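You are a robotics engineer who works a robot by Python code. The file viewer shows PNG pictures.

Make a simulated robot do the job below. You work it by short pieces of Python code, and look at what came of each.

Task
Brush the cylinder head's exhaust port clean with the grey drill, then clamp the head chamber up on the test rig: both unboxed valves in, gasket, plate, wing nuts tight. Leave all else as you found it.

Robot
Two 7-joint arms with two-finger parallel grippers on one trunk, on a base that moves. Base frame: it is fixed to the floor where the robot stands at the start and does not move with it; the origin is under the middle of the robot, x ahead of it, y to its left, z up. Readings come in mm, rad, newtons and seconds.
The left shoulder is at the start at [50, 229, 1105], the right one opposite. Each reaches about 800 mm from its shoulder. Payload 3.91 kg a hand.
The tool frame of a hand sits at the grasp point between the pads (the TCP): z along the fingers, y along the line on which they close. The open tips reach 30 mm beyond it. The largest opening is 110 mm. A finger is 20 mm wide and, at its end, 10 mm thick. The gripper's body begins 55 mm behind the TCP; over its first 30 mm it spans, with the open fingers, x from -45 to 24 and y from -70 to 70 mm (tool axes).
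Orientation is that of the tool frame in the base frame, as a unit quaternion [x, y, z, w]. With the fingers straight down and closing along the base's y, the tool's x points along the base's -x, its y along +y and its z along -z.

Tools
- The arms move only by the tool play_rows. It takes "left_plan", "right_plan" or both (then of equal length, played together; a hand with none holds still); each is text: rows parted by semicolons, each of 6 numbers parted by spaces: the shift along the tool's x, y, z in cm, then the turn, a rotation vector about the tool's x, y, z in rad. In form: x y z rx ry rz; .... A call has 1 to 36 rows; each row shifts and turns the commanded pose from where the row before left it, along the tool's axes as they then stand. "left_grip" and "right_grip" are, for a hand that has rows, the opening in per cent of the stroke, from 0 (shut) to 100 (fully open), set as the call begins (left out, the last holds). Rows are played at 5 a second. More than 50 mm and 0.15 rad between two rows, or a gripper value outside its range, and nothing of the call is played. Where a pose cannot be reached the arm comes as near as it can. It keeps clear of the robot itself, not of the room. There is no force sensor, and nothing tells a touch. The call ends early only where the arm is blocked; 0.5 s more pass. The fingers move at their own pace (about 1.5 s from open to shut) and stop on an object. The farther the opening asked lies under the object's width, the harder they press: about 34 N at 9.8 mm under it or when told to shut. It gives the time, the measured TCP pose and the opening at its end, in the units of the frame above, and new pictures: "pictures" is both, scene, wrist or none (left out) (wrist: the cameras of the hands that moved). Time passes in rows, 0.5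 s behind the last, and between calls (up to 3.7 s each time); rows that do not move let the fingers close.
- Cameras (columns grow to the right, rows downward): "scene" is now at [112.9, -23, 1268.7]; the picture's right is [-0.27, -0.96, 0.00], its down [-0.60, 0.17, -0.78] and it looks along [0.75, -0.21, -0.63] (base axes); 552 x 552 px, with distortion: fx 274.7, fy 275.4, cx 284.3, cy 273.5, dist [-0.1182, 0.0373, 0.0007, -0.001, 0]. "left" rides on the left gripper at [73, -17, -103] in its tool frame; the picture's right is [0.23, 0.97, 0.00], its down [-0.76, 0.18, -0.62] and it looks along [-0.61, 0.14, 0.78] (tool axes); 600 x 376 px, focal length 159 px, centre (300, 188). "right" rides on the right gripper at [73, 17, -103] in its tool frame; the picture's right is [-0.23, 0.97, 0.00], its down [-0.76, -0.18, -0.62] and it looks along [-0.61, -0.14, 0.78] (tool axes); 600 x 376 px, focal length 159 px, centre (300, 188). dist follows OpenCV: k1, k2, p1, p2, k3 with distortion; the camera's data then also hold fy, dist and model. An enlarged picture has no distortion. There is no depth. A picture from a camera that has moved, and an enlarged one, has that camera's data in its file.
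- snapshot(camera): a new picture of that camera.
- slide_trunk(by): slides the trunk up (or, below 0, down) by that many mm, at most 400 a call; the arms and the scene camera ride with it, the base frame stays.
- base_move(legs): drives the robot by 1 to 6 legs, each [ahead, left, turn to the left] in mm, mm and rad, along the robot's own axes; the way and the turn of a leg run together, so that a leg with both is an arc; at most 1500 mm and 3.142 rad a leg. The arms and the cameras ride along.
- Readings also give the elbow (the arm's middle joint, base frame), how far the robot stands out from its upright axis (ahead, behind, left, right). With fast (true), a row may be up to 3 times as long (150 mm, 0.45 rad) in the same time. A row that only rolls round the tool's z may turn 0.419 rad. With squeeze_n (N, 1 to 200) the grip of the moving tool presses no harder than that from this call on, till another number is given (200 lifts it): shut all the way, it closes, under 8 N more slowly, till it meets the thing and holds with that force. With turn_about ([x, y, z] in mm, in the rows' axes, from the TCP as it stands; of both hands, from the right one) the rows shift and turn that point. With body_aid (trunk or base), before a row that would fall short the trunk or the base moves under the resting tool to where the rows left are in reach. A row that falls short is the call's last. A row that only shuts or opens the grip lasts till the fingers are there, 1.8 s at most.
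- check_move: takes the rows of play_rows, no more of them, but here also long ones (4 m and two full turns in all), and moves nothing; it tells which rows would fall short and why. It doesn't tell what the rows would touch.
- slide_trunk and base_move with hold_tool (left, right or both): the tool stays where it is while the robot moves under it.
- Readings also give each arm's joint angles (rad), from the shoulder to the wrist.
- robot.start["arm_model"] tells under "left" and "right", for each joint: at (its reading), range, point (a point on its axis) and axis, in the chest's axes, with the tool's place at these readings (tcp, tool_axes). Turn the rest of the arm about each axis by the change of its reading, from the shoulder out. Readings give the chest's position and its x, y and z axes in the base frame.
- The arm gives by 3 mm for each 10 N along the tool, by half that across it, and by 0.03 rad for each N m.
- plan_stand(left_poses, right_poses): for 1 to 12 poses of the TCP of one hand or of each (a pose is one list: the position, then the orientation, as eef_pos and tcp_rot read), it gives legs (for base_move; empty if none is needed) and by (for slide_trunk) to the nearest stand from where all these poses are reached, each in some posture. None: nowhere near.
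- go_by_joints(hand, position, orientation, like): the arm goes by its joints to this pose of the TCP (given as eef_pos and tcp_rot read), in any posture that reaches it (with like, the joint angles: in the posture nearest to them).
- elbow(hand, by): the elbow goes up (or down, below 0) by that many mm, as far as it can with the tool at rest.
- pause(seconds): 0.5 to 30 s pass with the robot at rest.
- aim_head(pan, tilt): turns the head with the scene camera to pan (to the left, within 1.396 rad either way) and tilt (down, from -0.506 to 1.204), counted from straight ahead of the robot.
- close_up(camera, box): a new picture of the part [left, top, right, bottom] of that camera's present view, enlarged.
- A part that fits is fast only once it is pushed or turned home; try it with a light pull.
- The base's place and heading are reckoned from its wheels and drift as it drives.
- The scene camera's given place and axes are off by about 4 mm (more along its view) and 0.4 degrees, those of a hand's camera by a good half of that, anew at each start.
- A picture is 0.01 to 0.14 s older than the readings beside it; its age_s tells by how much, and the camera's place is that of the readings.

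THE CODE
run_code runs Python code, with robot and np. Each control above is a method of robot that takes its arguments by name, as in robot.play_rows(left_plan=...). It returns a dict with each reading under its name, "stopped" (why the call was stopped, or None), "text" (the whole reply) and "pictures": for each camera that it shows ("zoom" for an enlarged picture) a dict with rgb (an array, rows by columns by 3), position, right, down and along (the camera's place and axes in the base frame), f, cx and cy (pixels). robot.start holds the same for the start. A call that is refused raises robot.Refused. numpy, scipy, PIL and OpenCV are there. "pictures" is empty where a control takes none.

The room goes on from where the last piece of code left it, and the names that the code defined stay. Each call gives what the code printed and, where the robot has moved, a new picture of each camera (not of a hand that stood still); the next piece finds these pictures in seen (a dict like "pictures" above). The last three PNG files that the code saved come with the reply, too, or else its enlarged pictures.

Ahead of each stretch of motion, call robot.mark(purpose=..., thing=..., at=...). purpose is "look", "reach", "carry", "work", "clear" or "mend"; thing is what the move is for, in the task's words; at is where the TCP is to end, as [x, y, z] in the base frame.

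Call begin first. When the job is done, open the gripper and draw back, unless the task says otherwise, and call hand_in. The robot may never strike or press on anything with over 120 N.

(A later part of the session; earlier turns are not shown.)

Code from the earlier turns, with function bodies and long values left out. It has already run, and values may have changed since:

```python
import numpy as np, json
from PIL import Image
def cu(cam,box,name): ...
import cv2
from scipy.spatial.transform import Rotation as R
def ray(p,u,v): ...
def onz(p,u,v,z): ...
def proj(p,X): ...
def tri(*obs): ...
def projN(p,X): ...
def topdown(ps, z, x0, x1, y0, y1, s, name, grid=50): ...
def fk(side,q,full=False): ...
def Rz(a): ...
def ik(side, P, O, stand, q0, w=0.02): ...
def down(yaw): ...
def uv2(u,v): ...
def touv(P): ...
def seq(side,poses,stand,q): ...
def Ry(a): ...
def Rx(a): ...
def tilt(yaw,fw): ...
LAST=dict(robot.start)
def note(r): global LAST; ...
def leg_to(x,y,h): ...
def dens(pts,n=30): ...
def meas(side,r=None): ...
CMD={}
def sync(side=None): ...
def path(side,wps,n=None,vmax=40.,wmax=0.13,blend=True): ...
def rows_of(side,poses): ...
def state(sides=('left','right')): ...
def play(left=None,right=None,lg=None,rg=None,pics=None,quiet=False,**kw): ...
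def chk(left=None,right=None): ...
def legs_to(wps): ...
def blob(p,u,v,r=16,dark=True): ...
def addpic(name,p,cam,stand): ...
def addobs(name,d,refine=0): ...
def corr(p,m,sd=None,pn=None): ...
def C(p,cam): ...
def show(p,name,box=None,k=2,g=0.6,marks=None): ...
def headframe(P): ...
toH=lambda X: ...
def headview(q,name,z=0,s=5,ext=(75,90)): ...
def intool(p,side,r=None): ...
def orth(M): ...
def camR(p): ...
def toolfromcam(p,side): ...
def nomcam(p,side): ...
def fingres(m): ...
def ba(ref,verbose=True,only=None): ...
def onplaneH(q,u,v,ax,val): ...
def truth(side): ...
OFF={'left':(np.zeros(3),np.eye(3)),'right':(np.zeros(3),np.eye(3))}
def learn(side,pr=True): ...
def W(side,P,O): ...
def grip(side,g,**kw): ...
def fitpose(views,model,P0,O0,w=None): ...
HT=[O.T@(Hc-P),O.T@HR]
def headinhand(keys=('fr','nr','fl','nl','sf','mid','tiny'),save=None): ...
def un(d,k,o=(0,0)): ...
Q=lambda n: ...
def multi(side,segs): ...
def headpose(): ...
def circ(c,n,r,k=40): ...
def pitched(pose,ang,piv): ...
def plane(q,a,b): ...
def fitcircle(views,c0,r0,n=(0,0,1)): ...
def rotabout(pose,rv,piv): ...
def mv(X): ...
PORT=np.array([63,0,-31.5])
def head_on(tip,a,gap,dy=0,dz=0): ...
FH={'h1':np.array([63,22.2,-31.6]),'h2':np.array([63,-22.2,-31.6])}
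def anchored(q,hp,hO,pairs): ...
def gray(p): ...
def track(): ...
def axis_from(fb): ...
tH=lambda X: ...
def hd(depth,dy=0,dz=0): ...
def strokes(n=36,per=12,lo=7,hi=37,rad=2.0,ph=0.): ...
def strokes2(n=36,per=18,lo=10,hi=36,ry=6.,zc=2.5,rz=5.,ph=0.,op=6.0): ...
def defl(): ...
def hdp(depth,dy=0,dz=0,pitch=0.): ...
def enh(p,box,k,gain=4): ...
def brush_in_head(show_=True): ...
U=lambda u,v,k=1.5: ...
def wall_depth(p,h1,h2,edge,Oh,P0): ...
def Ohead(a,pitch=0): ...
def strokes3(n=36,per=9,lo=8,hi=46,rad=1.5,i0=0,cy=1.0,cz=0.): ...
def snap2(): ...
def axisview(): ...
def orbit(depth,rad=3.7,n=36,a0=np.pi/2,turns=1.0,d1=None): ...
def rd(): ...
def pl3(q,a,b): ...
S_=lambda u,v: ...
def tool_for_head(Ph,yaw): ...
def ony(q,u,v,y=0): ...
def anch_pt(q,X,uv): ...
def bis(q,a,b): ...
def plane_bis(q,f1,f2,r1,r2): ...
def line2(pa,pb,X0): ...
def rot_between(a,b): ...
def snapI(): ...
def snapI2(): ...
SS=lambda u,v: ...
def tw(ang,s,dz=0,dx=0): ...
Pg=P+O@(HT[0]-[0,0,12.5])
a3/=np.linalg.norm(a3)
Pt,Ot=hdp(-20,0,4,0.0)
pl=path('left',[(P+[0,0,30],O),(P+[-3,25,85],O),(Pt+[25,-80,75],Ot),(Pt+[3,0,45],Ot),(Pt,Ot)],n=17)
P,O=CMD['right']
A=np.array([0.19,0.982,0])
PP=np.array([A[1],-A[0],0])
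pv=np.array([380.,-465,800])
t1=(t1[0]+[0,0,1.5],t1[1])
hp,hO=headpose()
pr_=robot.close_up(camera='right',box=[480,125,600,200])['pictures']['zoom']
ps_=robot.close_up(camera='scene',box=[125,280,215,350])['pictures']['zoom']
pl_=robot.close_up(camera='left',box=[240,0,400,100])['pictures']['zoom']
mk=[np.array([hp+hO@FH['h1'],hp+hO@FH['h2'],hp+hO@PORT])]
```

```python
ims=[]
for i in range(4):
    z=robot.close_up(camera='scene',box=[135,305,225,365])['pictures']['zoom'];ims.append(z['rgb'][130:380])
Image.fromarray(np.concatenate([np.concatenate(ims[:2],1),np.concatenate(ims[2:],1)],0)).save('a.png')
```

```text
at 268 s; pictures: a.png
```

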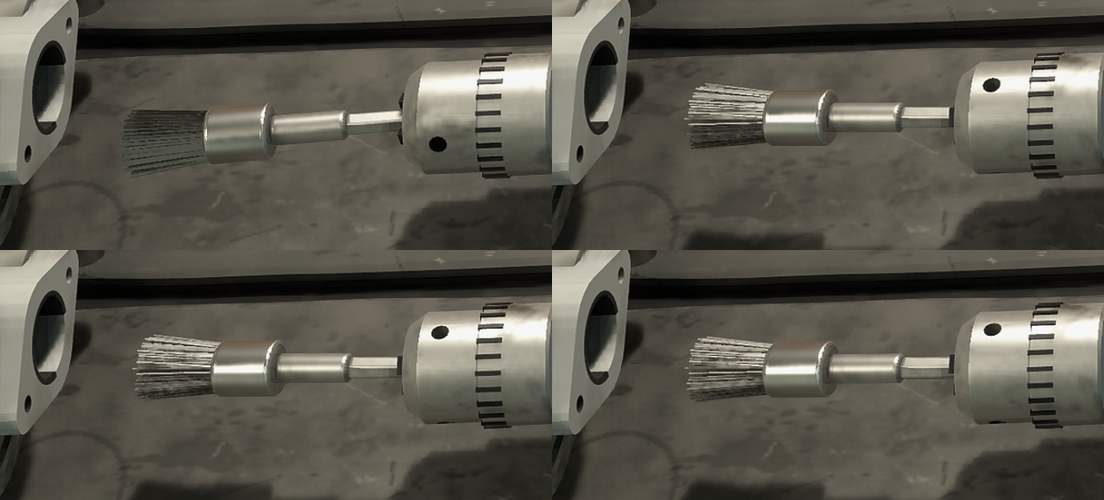

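```python
ql=anchored(C(pl_,'left'),hp,hO,[(FH['h1'],U(312,457)),(FH['h2'],U(604,538))])
qs=anchored(C(ps_,'scene'),hp,hO,[(FH['h1'],U(194,406)),(FH['h2'],U(132,600))])
qr=anchored(C(pr_,'right'),hp,hO,[(FH['h1'],U(713,444))])
t1=tri((ql,*U(478,331)),(qs,*U(283,543)));f1=tri((ql,*U(529,124)),(qs,*U(404,542)));f1b=tri((ql,*U(529,124)),(qr,*U(530,263)))
t2=tri((ql,*U(507,347)),(qs,*U(285,595)));f2=tri((ql,*U(556,130)),(qs,*U(404,583)))
print(t1,f1,f1b,t2,f2,sep='\n')
a_=axis_from(f1[0]);print(a_,(t1[0]-f1[0])/np.linalg.norm(t1[0]-f1[0]), 'port',hp+hO@PORT)
for s in (60,85): print(s,(proj(qs,t1[0]-s*a_)+.5)*1.5)
if np.linalg.norm(t1[0]-[487,-153,852])<9 and t1[0][2]>849:
    tipn=t1[0].copy();a3=a_
    robot.mark(purpose='mend',thing='brush bit: seat it in the chuck with the port',at=list(hdp(5,0,-1)[0]))
    ps=multi('left',[([hdp(-8,0,-1,0.03)],dict(n=4)),([hdp(5,0,-1)],dict(n=6))])
    play(left=ps)
    print(defl(),rd());ims=[];snap2();snap2();Image.fromarray(np.concatenate(ims,0)).save('a.png')
    cu('left',[240,0,400,100],'b')
```

```text
anchor [1.3 3.3]
anchor [-4.6 -0.6]
anchor [9.5 0.8]
(array([ 486.663, -154.312,  851.052]), [0.5, 0.5])
(array([ 483.18 , -175.755,  846.96 ]), [0.1, 0.1])
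(array([ 480.966, -174.117,  844.841]), [2.5, 2.5])
(array([ 481.015, -151.819,  841.471]), [0.5, 0.5])
(array([ 478.313, -174.762,  840.402]), [0.8, 0.8])
[0.185 0.981 0.057] [0.158 0.97  0.185] port [ 488.153 -138.264  870.784]
60 [594.245 529.08 ]
85 [720.22 523.62]
left pos [ 496.  -101.5  897.8] dP [ 2.6  0.4 -0.8] dR [-0.002  0.001 -0.003] w 92.0 q [ 1.53  1.19 -1.57  2.19 -1.64  1.6  -0.48]
(array([2.1, 0.9, 0.4]), array([-0.003,  0.001, -0.001])) [-0.019 -0.001 -0.001]
at 272 s; pictures: scene, left, a.png, b.png
```

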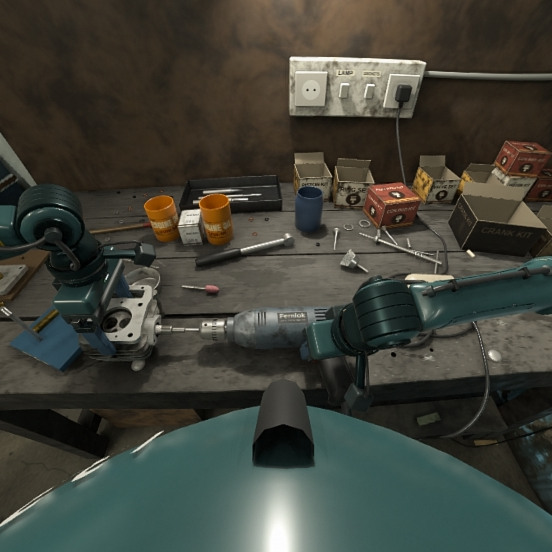

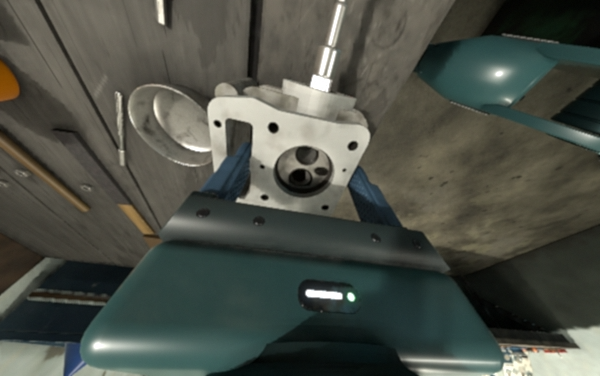

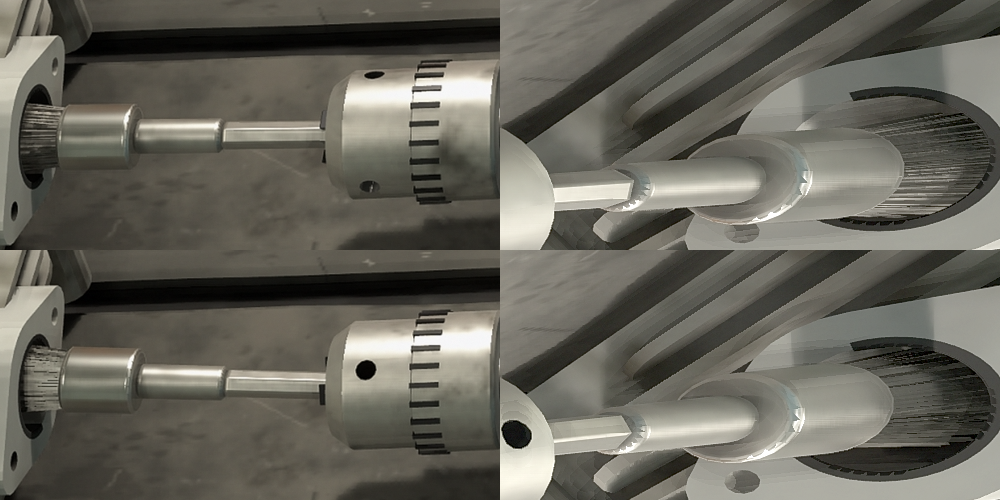

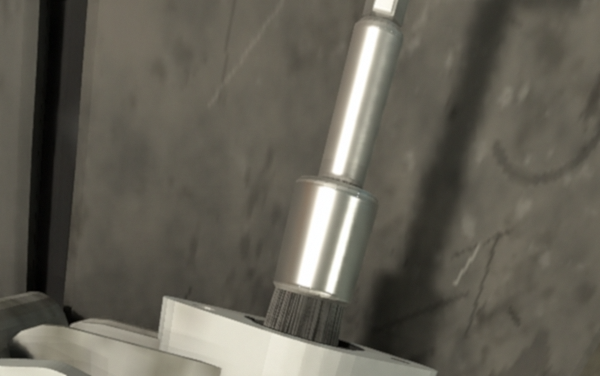

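```python
robot.mark(purpose='mend',thing='brush bit: seat it in the chuck with the port',at=list(hdp(51,0,-1)[0]))
ps=multi('left',[([hdp(31,0,-1)],dict(n=4)),([hdp(51,0,-1)],dict(n=8))])
play(left=ps)
print(defl(),rd());ims=[];snap2();snap2();Image.fromarray(np.concatenate(ims,0)).save('a.png')
pl_=cu('left',[240,0,400,100],'b')
```

```text
left pos [ 489.2 -143.5  894.4] dP [ 4.3  3.5 -1.5] dR [ 0.008 -0.004  0.002] w 92.0 q [ 1.52  1.04 -1.57  2.18 -1.65  1.62 -0.34]
(array([ 3.4,  4.5, -0.5]), array([ 0.008, -0.003,  0.004])) [-0.009 -0.004  0.009]
at 276 s; pictures: scene, left, a.png, b.png
```

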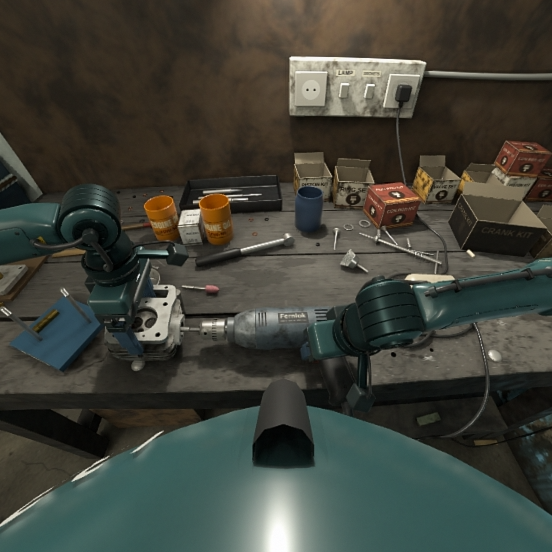

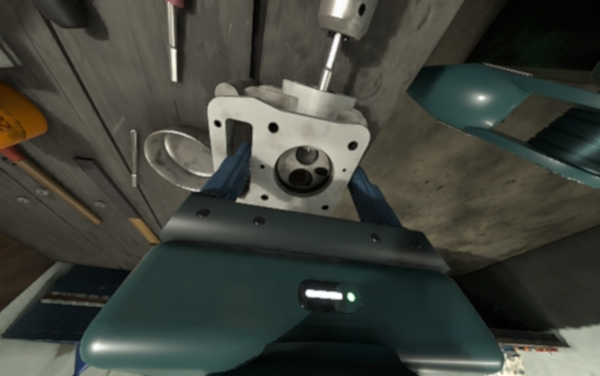

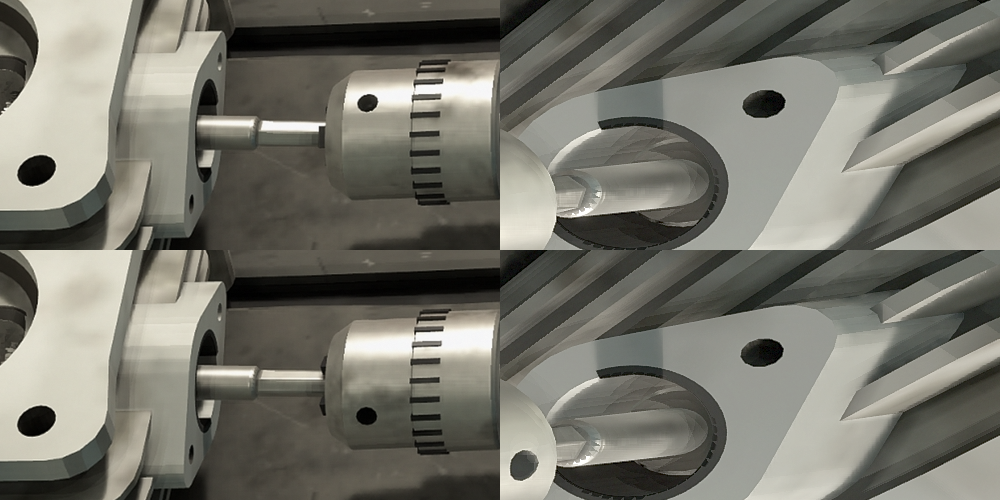

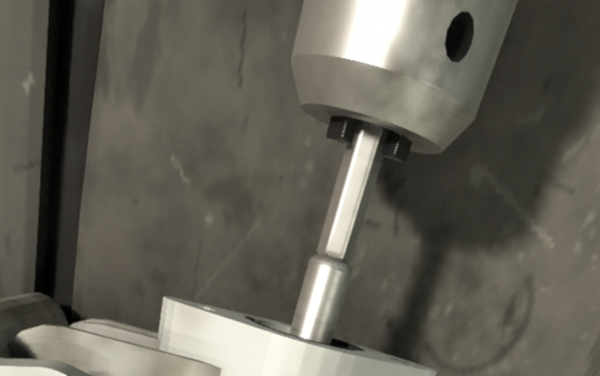

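```python
robot.mark(purpose='mend',thing='brush bit: seat it in the chuck with the port',at=list(hdp(58,0,-1)[0]))
ps=multi('left',[([hdp(58,0,-1)],dict(n=5))])
play(left=ps)
print(defl(),rd());ims=[];snap2();snap2();Image.fromarray(np.concatenate(ims,0)).save('a.png')
pl_=cu('left',[240,0,400,100],'b')
```

```text
left pos [ 487.8 -150.8  895.1] dP [ 4.2  3.1 -0.4] dR [ 0.012 -0.     0.004] w 92.0 q [ 1.51  1.02 -1.57  2.17 -1.65  1.62 -0.32]
(array([ 4.1,  3. , -1.5]), array([ 0.012, -0.   ,  0.007])) [-0.008  0.002  0.005]
at 278 s; pictures: scene, left, a.png, b.png
```

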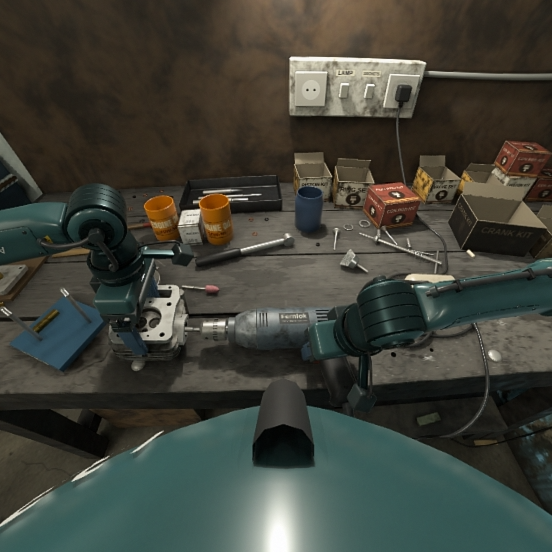

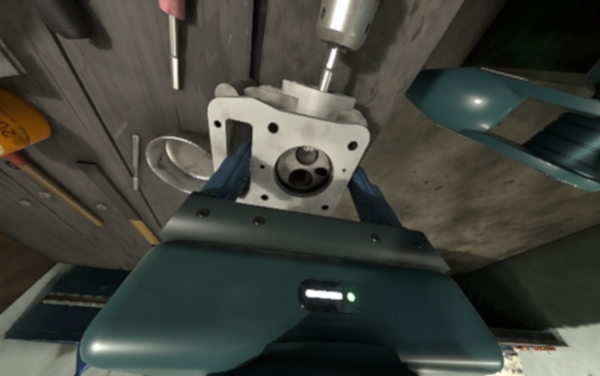

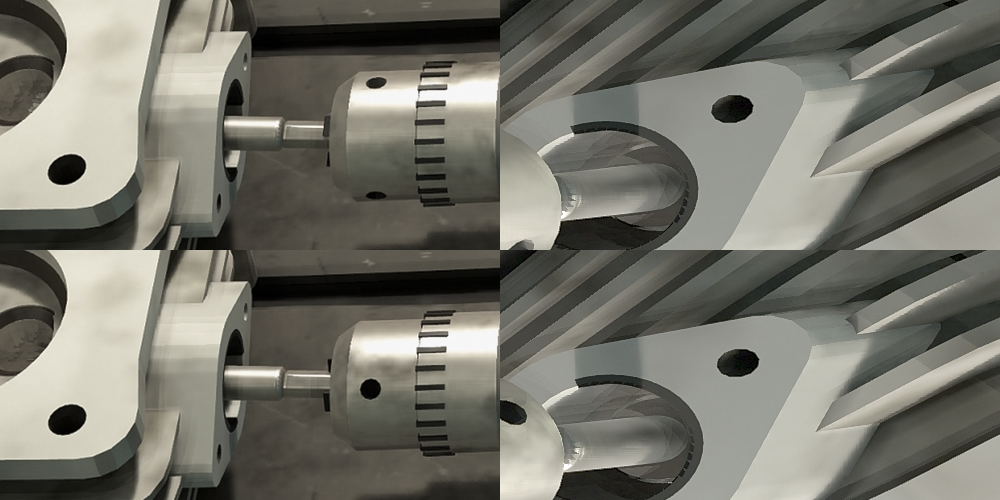

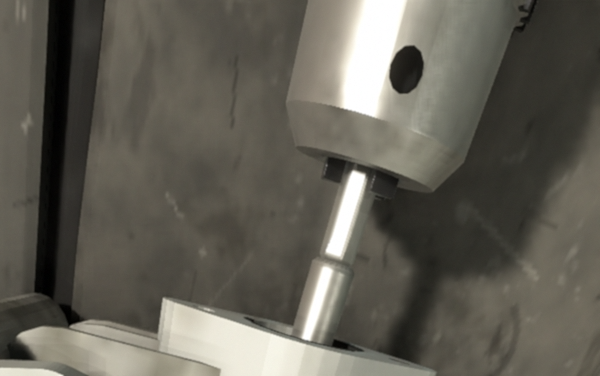

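```python
tipn=tipn-5*a3
robot.mark(purpose='work',thing='brush the exhaust port',at=list(hdp(27,0,-1)[0]))
play(left=multi('left',[([hdp(27,0,-1)],dict(n=7))]))
print(defl(),rd(),OFF['left'][0])
hp,hO=headpose();print('port rel. axis',hO.T@(hp+hO@PORT-(tipn-27*a3)))
pr_=robot.close_up(camera='right',box=[480,125,600,200])['pictures']['zoom']
ps_=robot.close_up(camera='scene',box=[145,290,235,360])['pictures']['zoom']
pl_=robot.close_up(camera='left',box=[240,0,400,100])['pictures']['zoom']
mk=[np.array([hp+hO@FH['h1'],hp+hO@FH['h2'],hp+hO@PORT])]
show(C(pr_,'right'),'a',None,1.5,.6,mk);show(C(ps_,'scene'),'b',None,1.5,.7,mk);show(C(pl_,'left'),'c',None,1.5,.7,mk)
```

```text
left pos [ 490.5 -127.5  897.1] dP [2.1 0.8 0.1] dR [-0.    -0.    -0.002] w 92.0 q [ 1.51  1.1  -1.56  2.19 -1.65  1.61 -0.4 ]
(array([ 3.6,  1.6, -1.8]), array([ 0., -0., -0.])) [-0.009  0.002  0.007] [-3.364 -1.387  0.842]
port rel. axis [-0.301  0.26  -1.012]
at 281 s; pictures: scene, left, a.png, b.png, c.png
```

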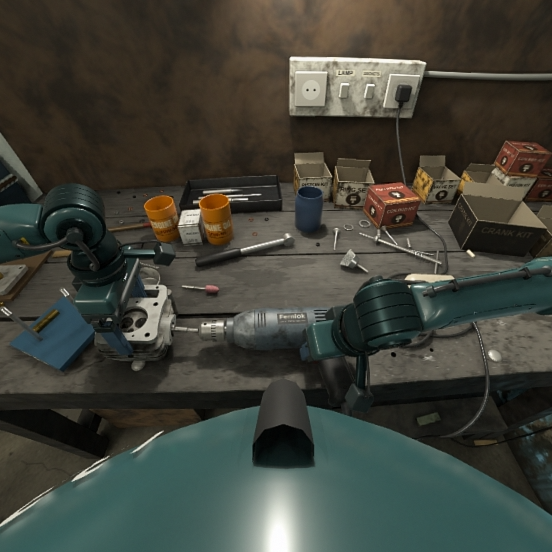

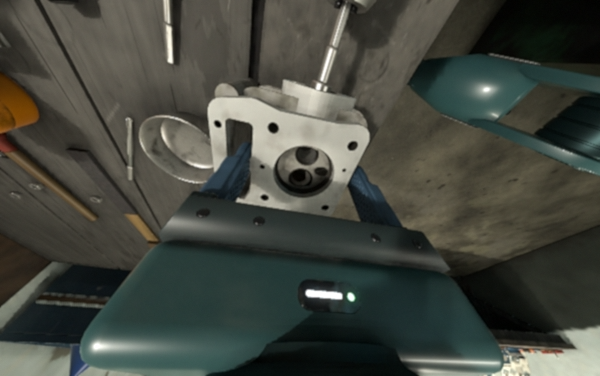

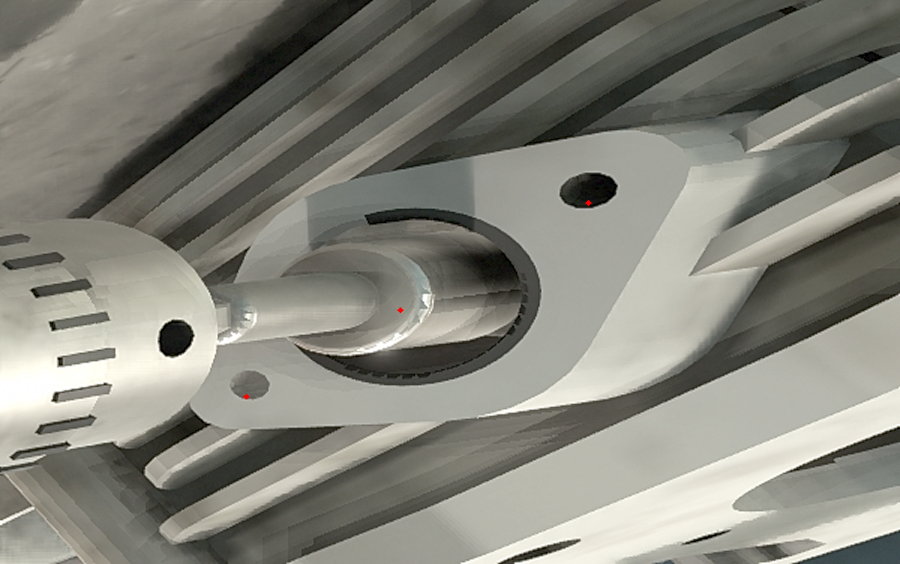

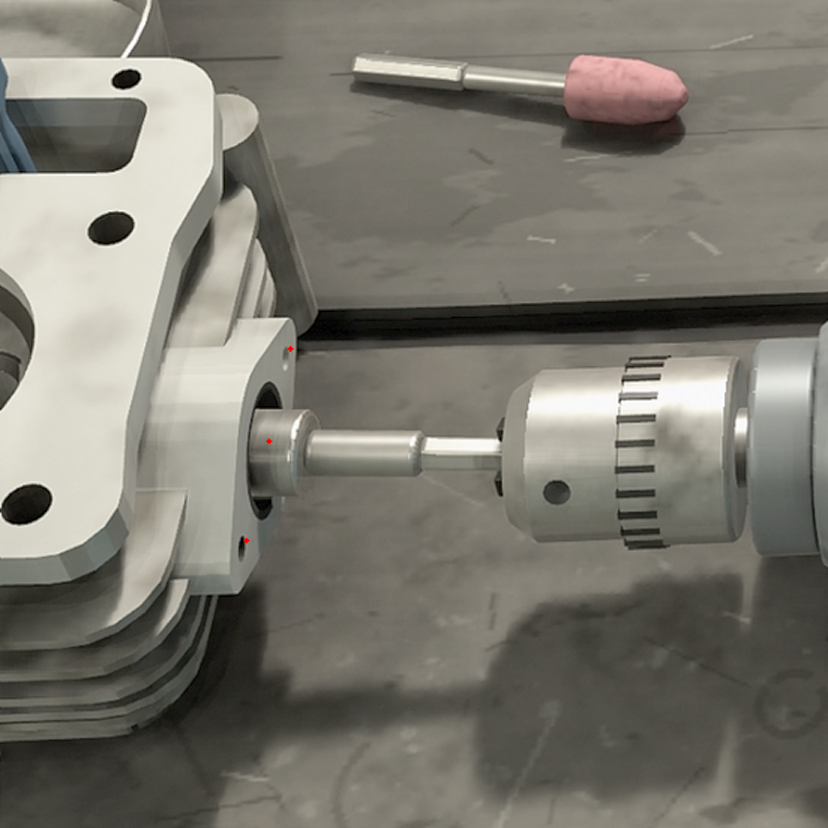

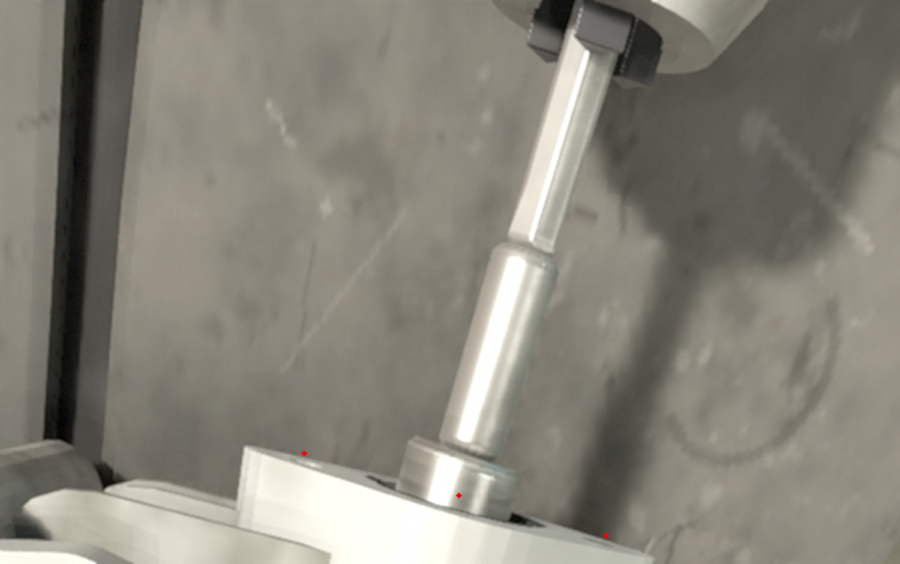

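```python
def rdm(n=4): return np.mean([rd() for _ in range(n)],0).round(4)
def lift_both(ang,n,depth,dy,dz):
    global tipn,a3
    pv=np.array([380,-465,800.]);ey=np.cross(a3,[0,0,1.]);ey/=np.linalg.norm(ey)
    L0=hdp(depth,dy,dz);R0=CMD['right'];s=(1-np.cos(np.pi*np.arange(1,n+1)/n))/2
    Ls=[rotabout(L0,ey*ang*t,pv) for t in s];Rs=[rotabout(R0,ey*ang*t,pv) for t in s]
    M=R.from_rotvec(ey*ang).as_matrix();tipn=pv+M@(tipn-pv);a3=M@a3
    return Ls,Rs
def rub(off,ncyc=3,per=12,lo=24,hi=52,off0=None,off1=None,ramp=3):
    out=[];n=ncyc*per;off=np.array(off,float)
    for i in range(1,n+1):
        d=(hi+lo)/2+(hi-lo)/2*np.cos(2*np.pi*i/per)
        o=off if off1 is None else off+(np.array(off1)-off)*i/n
        if off0 is not None and i<ramp: o=np.array(off0)+(o-np.array(off0))*i/ramp
        out.append(hdp(d,*o))
    return out
robot.mark(purpose='work',thing='brush the exhaust port',at=list(hdp(52,0,-1)[0]+[0,0,13]))
p1=multi('left',[([hdp(51,0,-1)],dict(n=5))]);R0=CMD['right']
Ls,Rs=lift_both(0.04,7,51,0,-1)
play(left=p1+Ls,right=[R0]*5+Rs)
print(rdm(),tipn,a3);ims=[];snap2()
play(left=rub((3.7,-3.8),off0=(0,-1)))
print(rdm());snap2();Image.fromarray(np.concatenate(ims,0)).save('a.png')
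pr_=robot.close_up(camera='right',box=[480,125,600,200])['pictures']['zoom'];show(pr_,'b',None,1.5,.6)
pl_=cu('left',[240,0,400,100],'c')
```

```text
left pos [ 485.9 -153.4  907.2] dP [ 2.7  2.5 -1.5] dR [0.007 0.001 0.004] w 92.0 q [ 1.54  0.99 -1.56  2.17 -1.63  1.68 -0.3 ]
right pos [ 376.8 -439.1  838.7] dP [-1.2 -1.2 -2.1] dR [-0.012  0.002  0.008] w 57.3 q [ 1.35  0.73 -1.72  2.35  0.9  -1.26  1.52]
[-0.009  0.001  0.004] [ 485.311 -161.464  863.528] [0.185 0.978 0.097]
left pos [ 489.2 -152.3  905.4] dP [ 2.5  5.  -0.5] dR [ 0.018 -0.003  0.007] w 92.0 q [ 1.47  0.98 -1.52  2.16 -1.68  1.69 -0.3 ]
[-0.003  0.002 -0.006]
at 293 s; pictures: scene, right, left, a.png, b.png, c.png
```

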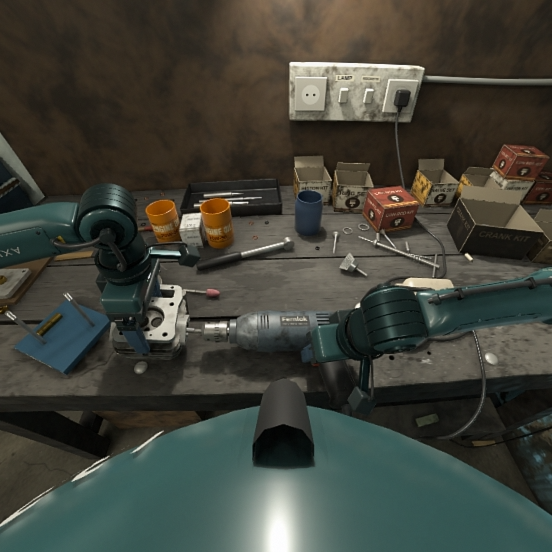

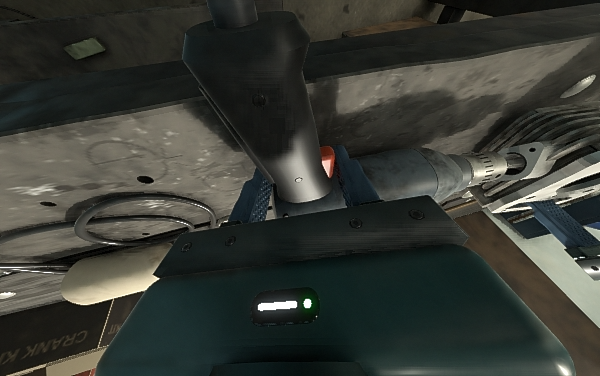

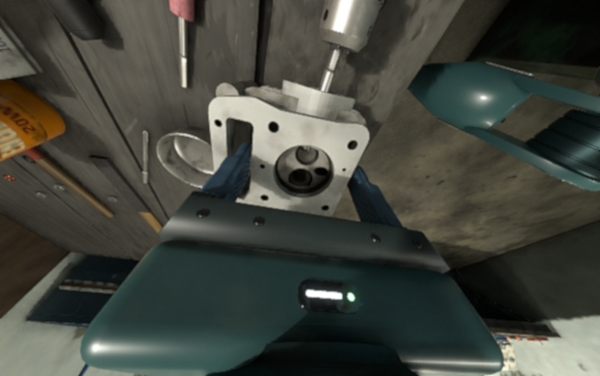

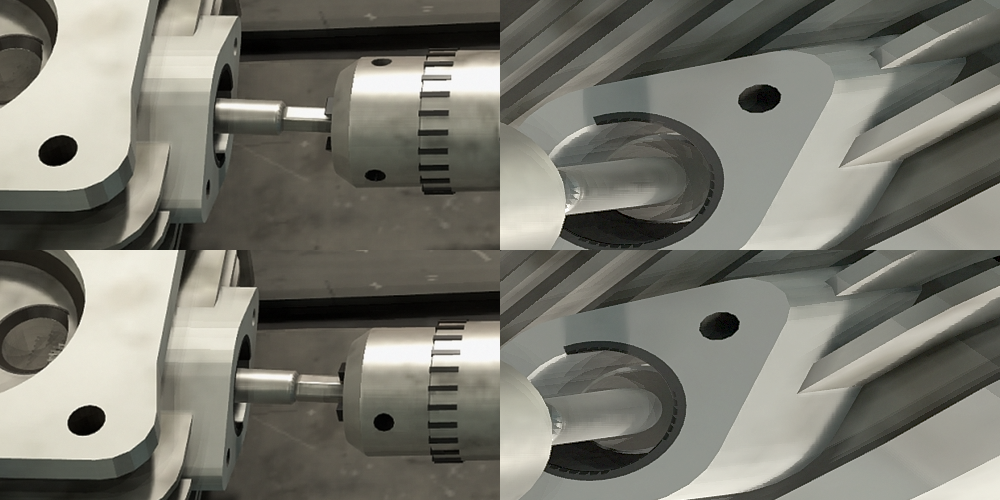

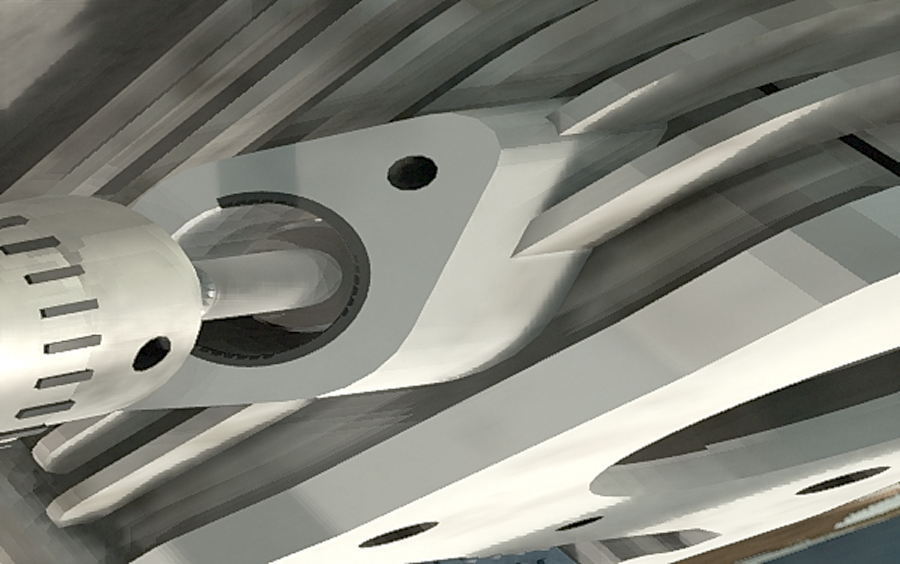

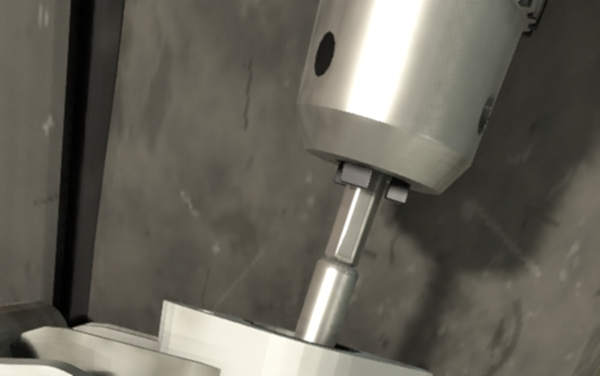

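```python
import os,time
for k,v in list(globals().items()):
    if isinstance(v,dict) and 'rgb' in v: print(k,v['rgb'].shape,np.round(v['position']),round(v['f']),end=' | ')
print()
print(sorted([(f,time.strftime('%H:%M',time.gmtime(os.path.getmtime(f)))) for f in os.listdir('.') if f.endswith('png')],key=lambda t:t[1]),os.getcwd(),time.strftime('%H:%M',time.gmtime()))
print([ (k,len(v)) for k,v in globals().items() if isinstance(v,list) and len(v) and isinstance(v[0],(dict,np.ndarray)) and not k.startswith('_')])
```

```text
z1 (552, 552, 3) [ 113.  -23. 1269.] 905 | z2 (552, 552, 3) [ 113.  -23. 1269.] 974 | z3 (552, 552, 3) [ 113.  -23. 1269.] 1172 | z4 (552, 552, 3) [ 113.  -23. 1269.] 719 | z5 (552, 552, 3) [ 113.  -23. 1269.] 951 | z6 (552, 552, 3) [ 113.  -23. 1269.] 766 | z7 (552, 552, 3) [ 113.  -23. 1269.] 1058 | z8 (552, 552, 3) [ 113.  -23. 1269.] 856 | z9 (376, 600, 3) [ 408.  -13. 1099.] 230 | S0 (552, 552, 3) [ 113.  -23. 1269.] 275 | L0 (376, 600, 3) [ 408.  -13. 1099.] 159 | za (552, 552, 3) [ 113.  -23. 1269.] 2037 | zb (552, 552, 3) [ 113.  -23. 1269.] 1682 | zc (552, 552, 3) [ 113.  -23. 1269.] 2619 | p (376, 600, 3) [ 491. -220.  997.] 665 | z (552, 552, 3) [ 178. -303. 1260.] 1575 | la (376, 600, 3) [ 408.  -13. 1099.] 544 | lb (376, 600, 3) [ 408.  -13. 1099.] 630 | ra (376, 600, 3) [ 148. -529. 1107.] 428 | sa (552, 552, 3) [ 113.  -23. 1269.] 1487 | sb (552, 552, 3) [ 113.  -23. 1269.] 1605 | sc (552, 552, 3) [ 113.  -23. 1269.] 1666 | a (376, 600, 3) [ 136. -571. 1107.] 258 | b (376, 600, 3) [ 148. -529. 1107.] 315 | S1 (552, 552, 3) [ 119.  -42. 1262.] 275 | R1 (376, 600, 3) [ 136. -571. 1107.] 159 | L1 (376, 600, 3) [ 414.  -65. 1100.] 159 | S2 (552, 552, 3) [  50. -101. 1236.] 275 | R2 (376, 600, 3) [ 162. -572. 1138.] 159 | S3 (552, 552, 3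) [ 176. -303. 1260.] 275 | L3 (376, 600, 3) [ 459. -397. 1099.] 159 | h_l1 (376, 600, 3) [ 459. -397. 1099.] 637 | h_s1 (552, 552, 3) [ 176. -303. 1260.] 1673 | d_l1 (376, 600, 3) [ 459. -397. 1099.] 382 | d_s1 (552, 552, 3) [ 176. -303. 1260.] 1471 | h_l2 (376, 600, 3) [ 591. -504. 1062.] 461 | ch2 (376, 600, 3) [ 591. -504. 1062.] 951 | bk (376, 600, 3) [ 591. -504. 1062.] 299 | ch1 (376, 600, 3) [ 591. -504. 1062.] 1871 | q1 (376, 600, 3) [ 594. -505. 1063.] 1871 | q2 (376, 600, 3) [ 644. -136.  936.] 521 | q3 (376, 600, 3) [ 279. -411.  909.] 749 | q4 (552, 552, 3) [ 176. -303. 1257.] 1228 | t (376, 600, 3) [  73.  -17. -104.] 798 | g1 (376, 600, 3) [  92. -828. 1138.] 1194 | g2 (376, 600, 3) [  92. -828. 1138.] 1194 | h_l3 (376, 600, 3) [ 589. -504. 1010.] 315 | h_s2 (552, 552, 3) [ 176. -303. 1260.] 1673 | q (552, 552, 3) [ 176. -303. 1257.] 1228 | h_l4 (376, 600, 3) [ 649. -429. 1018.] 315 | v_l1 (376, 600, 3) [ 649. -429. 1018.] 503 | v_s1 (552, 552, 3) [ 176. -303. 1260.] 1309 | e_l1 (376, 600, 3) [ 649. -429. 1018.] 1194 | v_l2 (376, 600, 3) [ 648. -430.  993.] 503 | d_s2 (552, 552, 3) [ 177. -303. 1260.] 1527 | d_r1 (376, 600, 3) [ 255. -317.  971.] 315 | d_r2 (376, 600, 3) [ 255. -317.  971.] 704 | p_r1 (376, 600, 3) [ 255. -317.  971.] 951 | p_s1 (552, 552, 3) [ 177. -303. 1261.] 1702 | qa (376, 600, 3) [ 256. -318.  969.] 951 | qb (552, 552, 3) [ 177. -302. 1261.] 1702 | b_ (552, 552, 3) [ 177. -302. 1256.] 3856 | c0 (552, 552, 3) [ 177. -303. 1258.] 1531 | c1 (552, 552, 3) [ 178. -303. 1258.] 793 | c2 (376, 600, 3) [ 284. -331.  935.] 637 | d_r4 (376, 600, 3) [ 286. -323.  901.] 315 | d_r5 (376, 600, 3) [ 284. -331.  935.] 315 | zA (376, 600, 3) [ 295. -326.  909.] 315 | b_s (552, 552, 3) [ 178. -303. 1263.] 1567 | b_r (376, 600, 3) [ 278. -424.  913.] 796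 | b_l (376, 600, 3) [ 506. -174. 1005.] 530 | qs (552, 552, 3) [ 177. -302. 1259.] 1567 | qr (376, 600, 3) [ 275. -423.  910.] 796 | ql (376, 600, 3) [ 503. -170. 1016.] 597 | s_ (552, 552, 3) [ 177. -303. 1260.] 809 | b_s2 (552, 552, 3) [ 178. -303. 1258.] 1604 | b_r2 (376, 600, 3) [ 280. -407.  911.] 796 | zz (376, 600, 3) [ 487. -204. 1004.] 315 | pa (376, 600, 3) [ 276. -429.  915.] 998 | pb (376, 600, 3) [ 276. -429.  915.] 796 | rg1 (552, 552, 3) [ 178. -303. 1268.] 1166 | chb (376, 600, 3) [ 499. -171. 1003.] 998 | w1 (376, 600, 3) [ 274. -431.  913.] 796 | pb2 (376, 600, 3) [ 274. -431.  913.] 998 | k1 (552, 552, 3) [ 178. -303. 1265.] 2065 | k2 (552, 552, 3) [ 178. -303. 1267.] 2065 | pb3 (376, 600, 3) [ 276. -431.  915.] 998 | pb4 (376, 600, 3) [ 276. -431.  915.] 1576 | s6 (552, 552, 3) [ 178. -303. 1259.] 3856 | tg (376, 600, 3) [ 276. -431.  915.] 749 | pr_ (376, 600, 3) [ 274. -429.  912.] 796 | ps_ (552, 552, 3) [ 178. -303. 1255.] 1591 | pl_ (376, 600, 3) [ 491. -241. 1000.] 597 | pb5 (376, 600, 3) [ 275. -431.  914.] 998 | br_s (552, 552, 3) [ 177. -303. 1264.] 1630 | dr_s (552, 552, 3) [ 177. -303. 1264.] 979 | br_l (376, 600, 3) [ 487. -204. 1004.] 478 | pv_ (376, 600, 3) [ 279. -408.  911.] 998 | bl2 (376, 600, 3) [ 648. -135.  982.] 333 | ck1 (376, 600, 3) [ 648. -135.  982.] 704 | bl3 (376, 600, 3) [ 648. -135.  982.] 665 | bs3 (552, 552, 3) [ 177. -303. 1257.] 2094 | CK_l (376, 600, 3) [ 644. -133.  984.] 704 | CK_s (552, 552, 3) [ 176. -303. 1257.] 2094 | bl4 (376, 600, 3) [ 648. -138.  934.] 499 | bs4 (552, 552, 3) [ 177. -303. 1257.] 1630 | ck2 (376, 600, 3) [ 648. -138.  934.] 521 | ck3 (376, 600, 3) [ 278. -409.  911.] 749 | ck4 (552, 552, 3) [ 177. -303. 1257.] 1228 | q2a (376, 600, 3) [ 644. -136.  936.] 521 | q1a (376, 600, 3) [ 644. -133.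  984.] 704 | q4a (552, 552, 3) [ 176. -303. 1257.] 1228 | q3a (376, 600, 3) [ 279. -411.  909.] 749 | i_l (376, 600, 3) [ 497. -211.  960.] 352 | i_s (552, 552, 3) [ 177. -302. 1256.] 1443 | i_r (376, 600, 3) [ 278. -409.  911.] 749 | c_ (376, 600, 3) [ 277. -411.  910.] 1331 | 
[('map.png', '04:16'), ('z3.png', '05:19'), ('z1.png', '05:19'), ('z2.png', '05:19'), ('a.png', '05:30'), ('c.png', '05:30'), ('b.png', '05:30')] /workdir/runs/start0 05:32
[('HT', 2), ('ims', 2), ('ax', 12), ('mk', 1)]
at 293 s; pictures: none, as the robot has not moved
```

```python
def sheet(names,name,cols=2,g=.7,h=376):
    t=[]
    for n in names:
        im=globals()[n]['rgb'] if isinstance(n,str) else n
        im=cv2.resize(np.ascontiguousarray(im),(int(im.shape[1]*h/im.shape[0]),h),interpolation=cv2.INTER_AREA)
        im=np.clip((im/255.)**g*255,0,255).astype(np.uint8);im=np.pad(im,((0,0),(0,max(0,int(h*1.6)-im.shape[1])),(0,0)))[:,:int(h*1.6)].copy()
        if isinstance(n,str): cv2.putText(im,n,(5,20),0,.6,(255,0,0),2)
        t.append(im)
    while len(t)%cols: t.append(t[0]*0)
    Image.fromarray(np.concatenate([np.concatenate(t[i:i+cols],1) for i in range(0,len(t),cols)],0)).save(name+'.png')
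sheet(['d_s2','p_s1','b_s','b_s2','k1','k2'],'a',2)
sheet(['p_r1','pa','pb2','pb3','pb4','pb5'],'b',2)
sheet(['ck3','ck2','c_','pv_','i_r','tg'],'c',2)
```

```text
at 293 s; pictures: a.png, b.png, c.png
```

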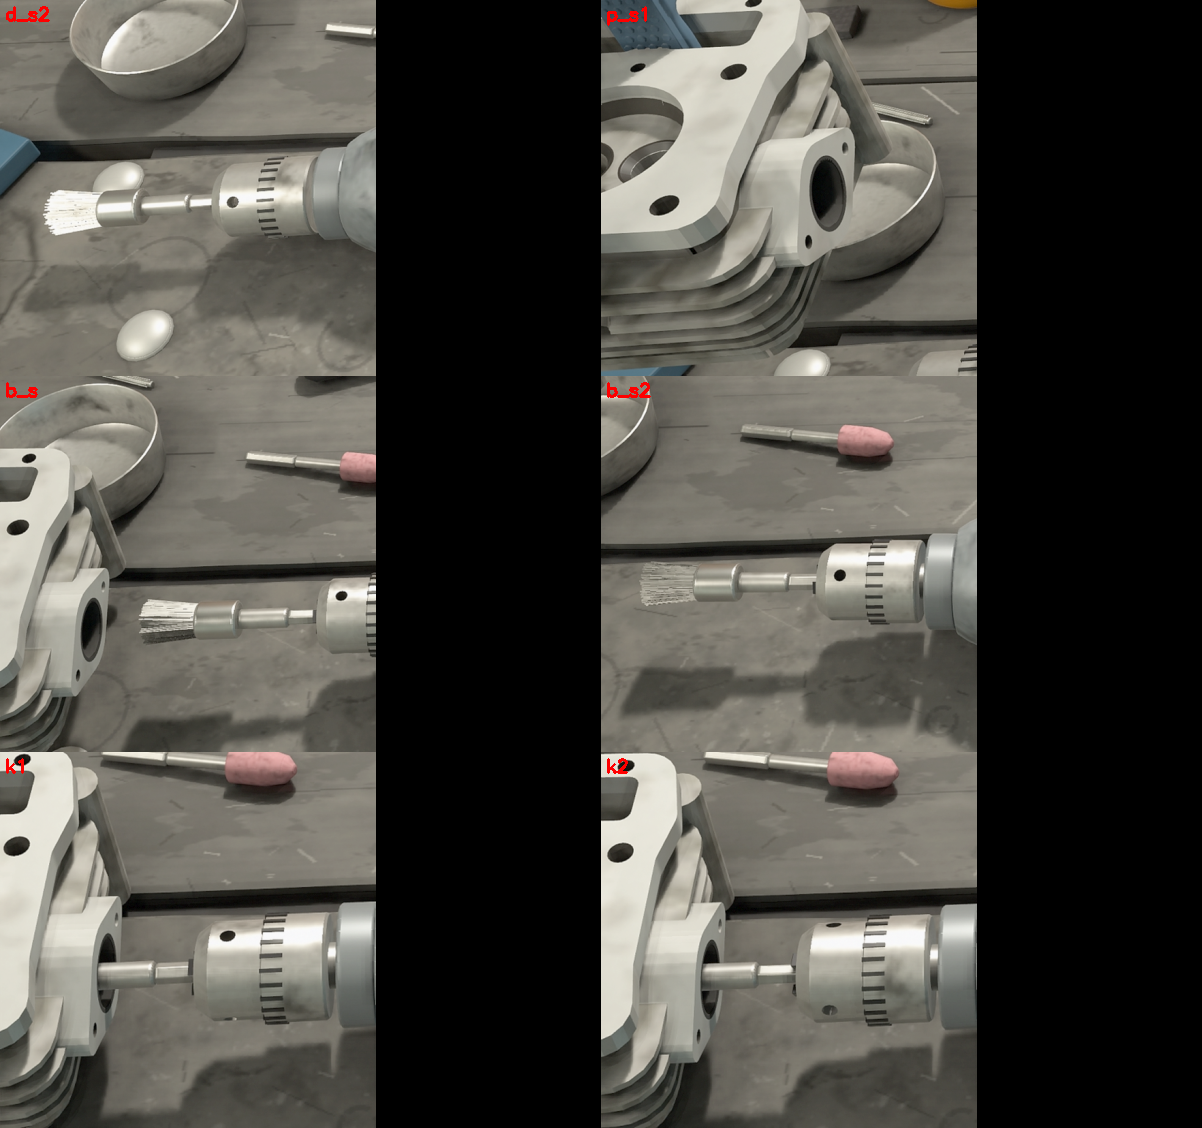

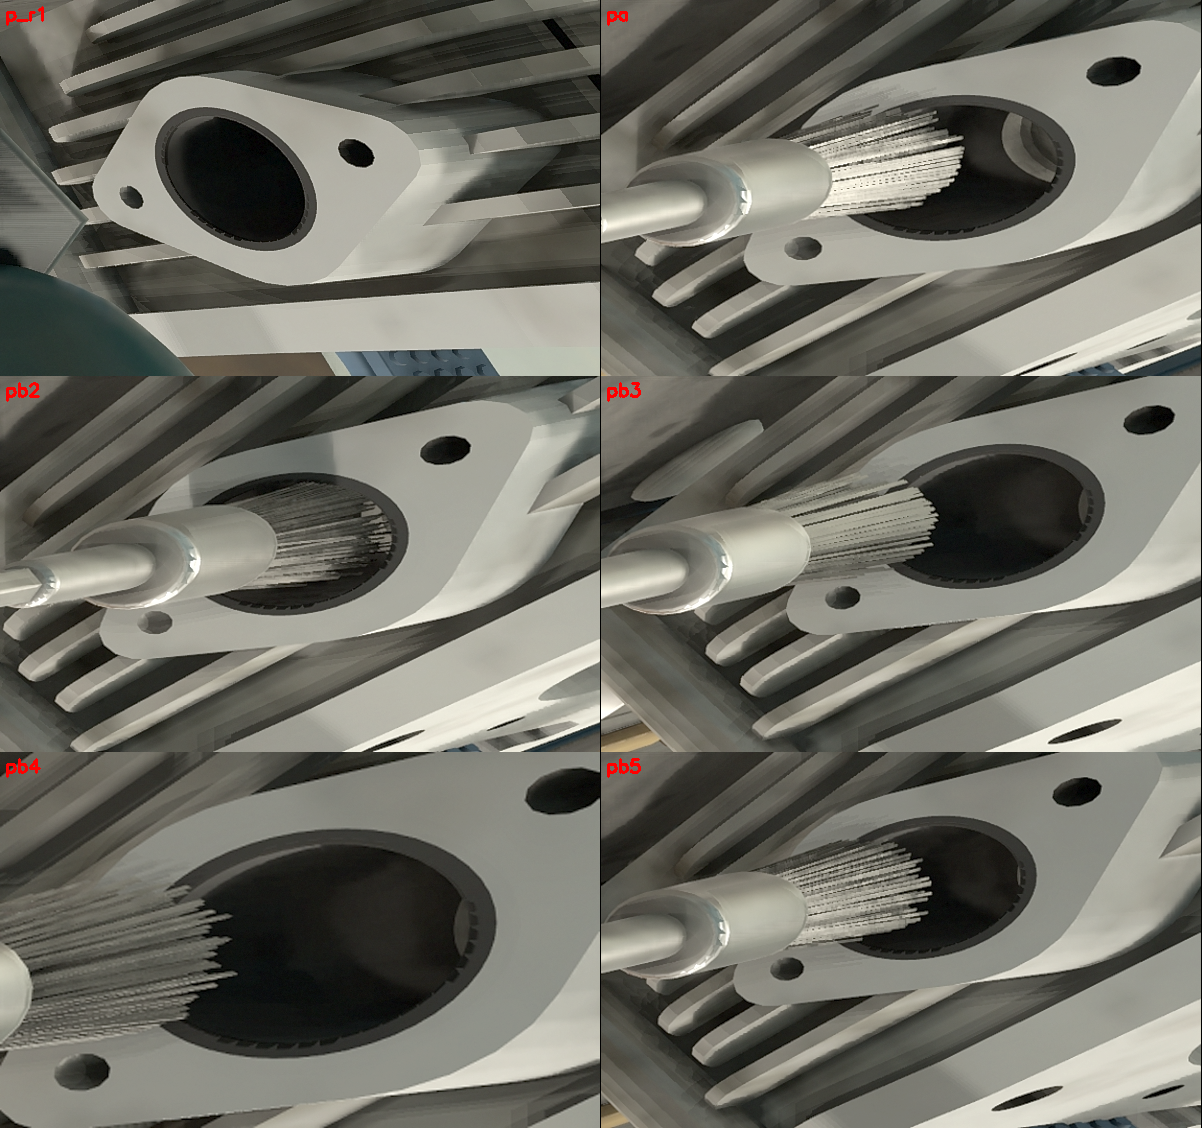

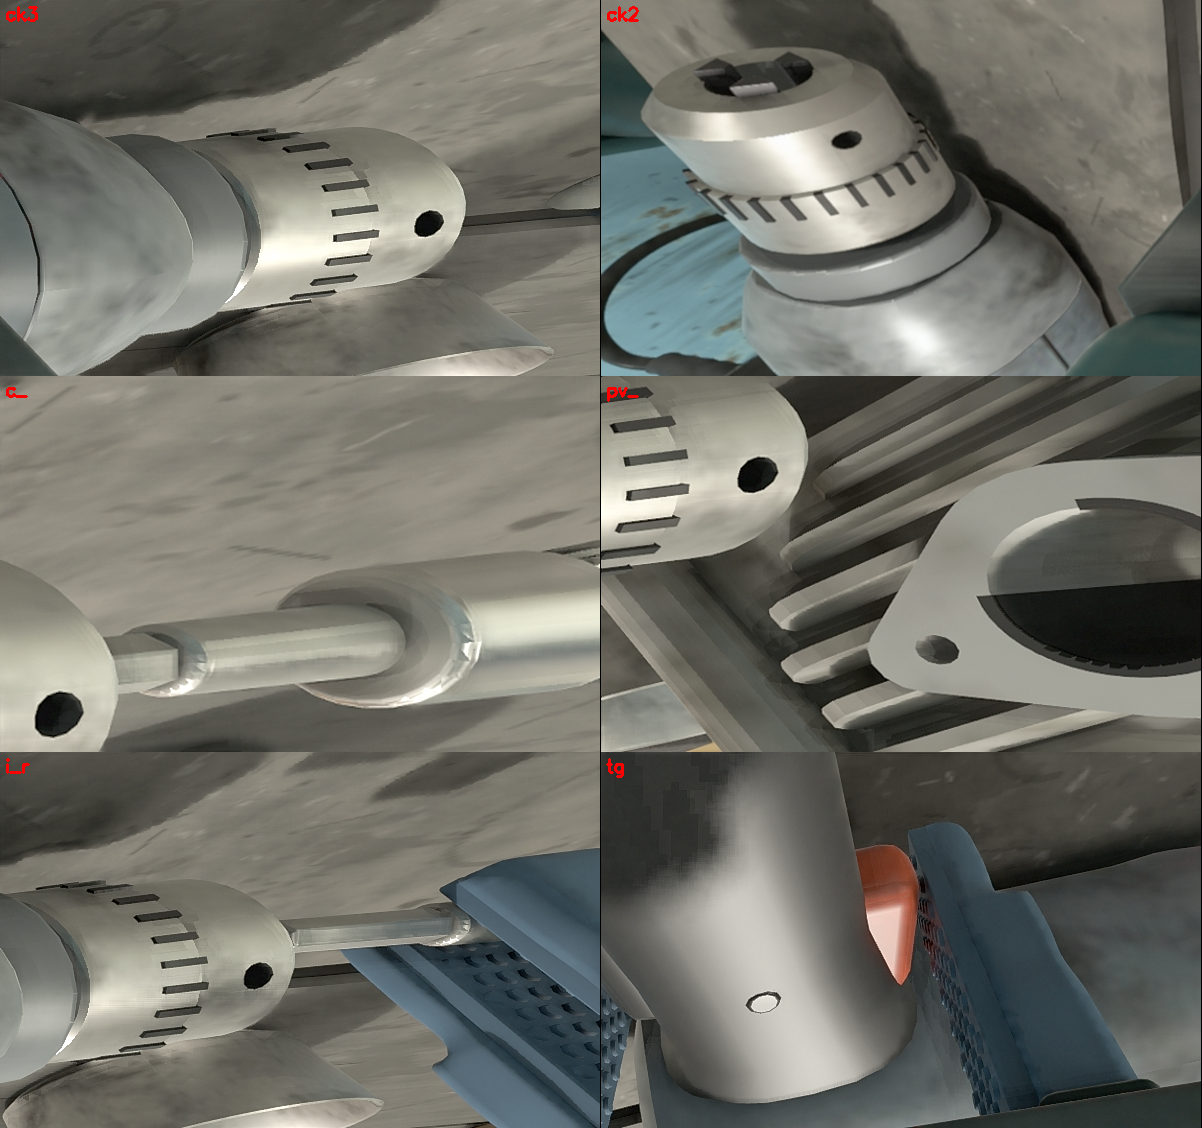

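```python
def look3(tag=''):
    global hp,hO,pr_,ps_,pl_
    hp,hO=headpose()
    pr_=robot.close_up(camera='right',box=[470,115,590,190])['pictures']['zoom']
    ps_=robot.close_up(camera='scene',box=[150,290,240,360])['pictures']['zoom']
    pl_=robot.close_up(camera='left',box=[240,0,400,100])['pictures']['zoom']
    mk=[np.array([hp+hO@FH['h1'],hp+hO@FH['h2']]),np.array([hp+hO@(PORT+[s,0,0]) for s in range(0,100,10)])]
    show(C(pr_,'right'),'a',None,1.5,.6,mk);show(C(ps_,'scene'),'b',[0,150,552,480],1.5,.7,mk);show(C(pl_,'left'),'c',None,1.5,.7,mk)
robot.mark(purpose='work',thing='brush the exhaust port',at=list(hdp(28,0,-4)[0]))
play(left=multi('left',[([hdp(52,0,-4)],dict(n=2)),([hdp(44,0,-4)],dict(n=4)),([hdp(28,0,-4)],dict(n=5))]))
print(rdm());look3()
```

```text
left pos [ 488.  -131.2  907.2] dP [ 0.5  1.9 -0.8] dR [-0.002 -0.001  0.001] w 92.0 q [ 1.46  1.07 -1.51  2.19 -1.67  1.67 -0.36]
[-0.021  0.007  0.004]
at 297 s; pictures: scene, left, a.png, b.png, c.png
```

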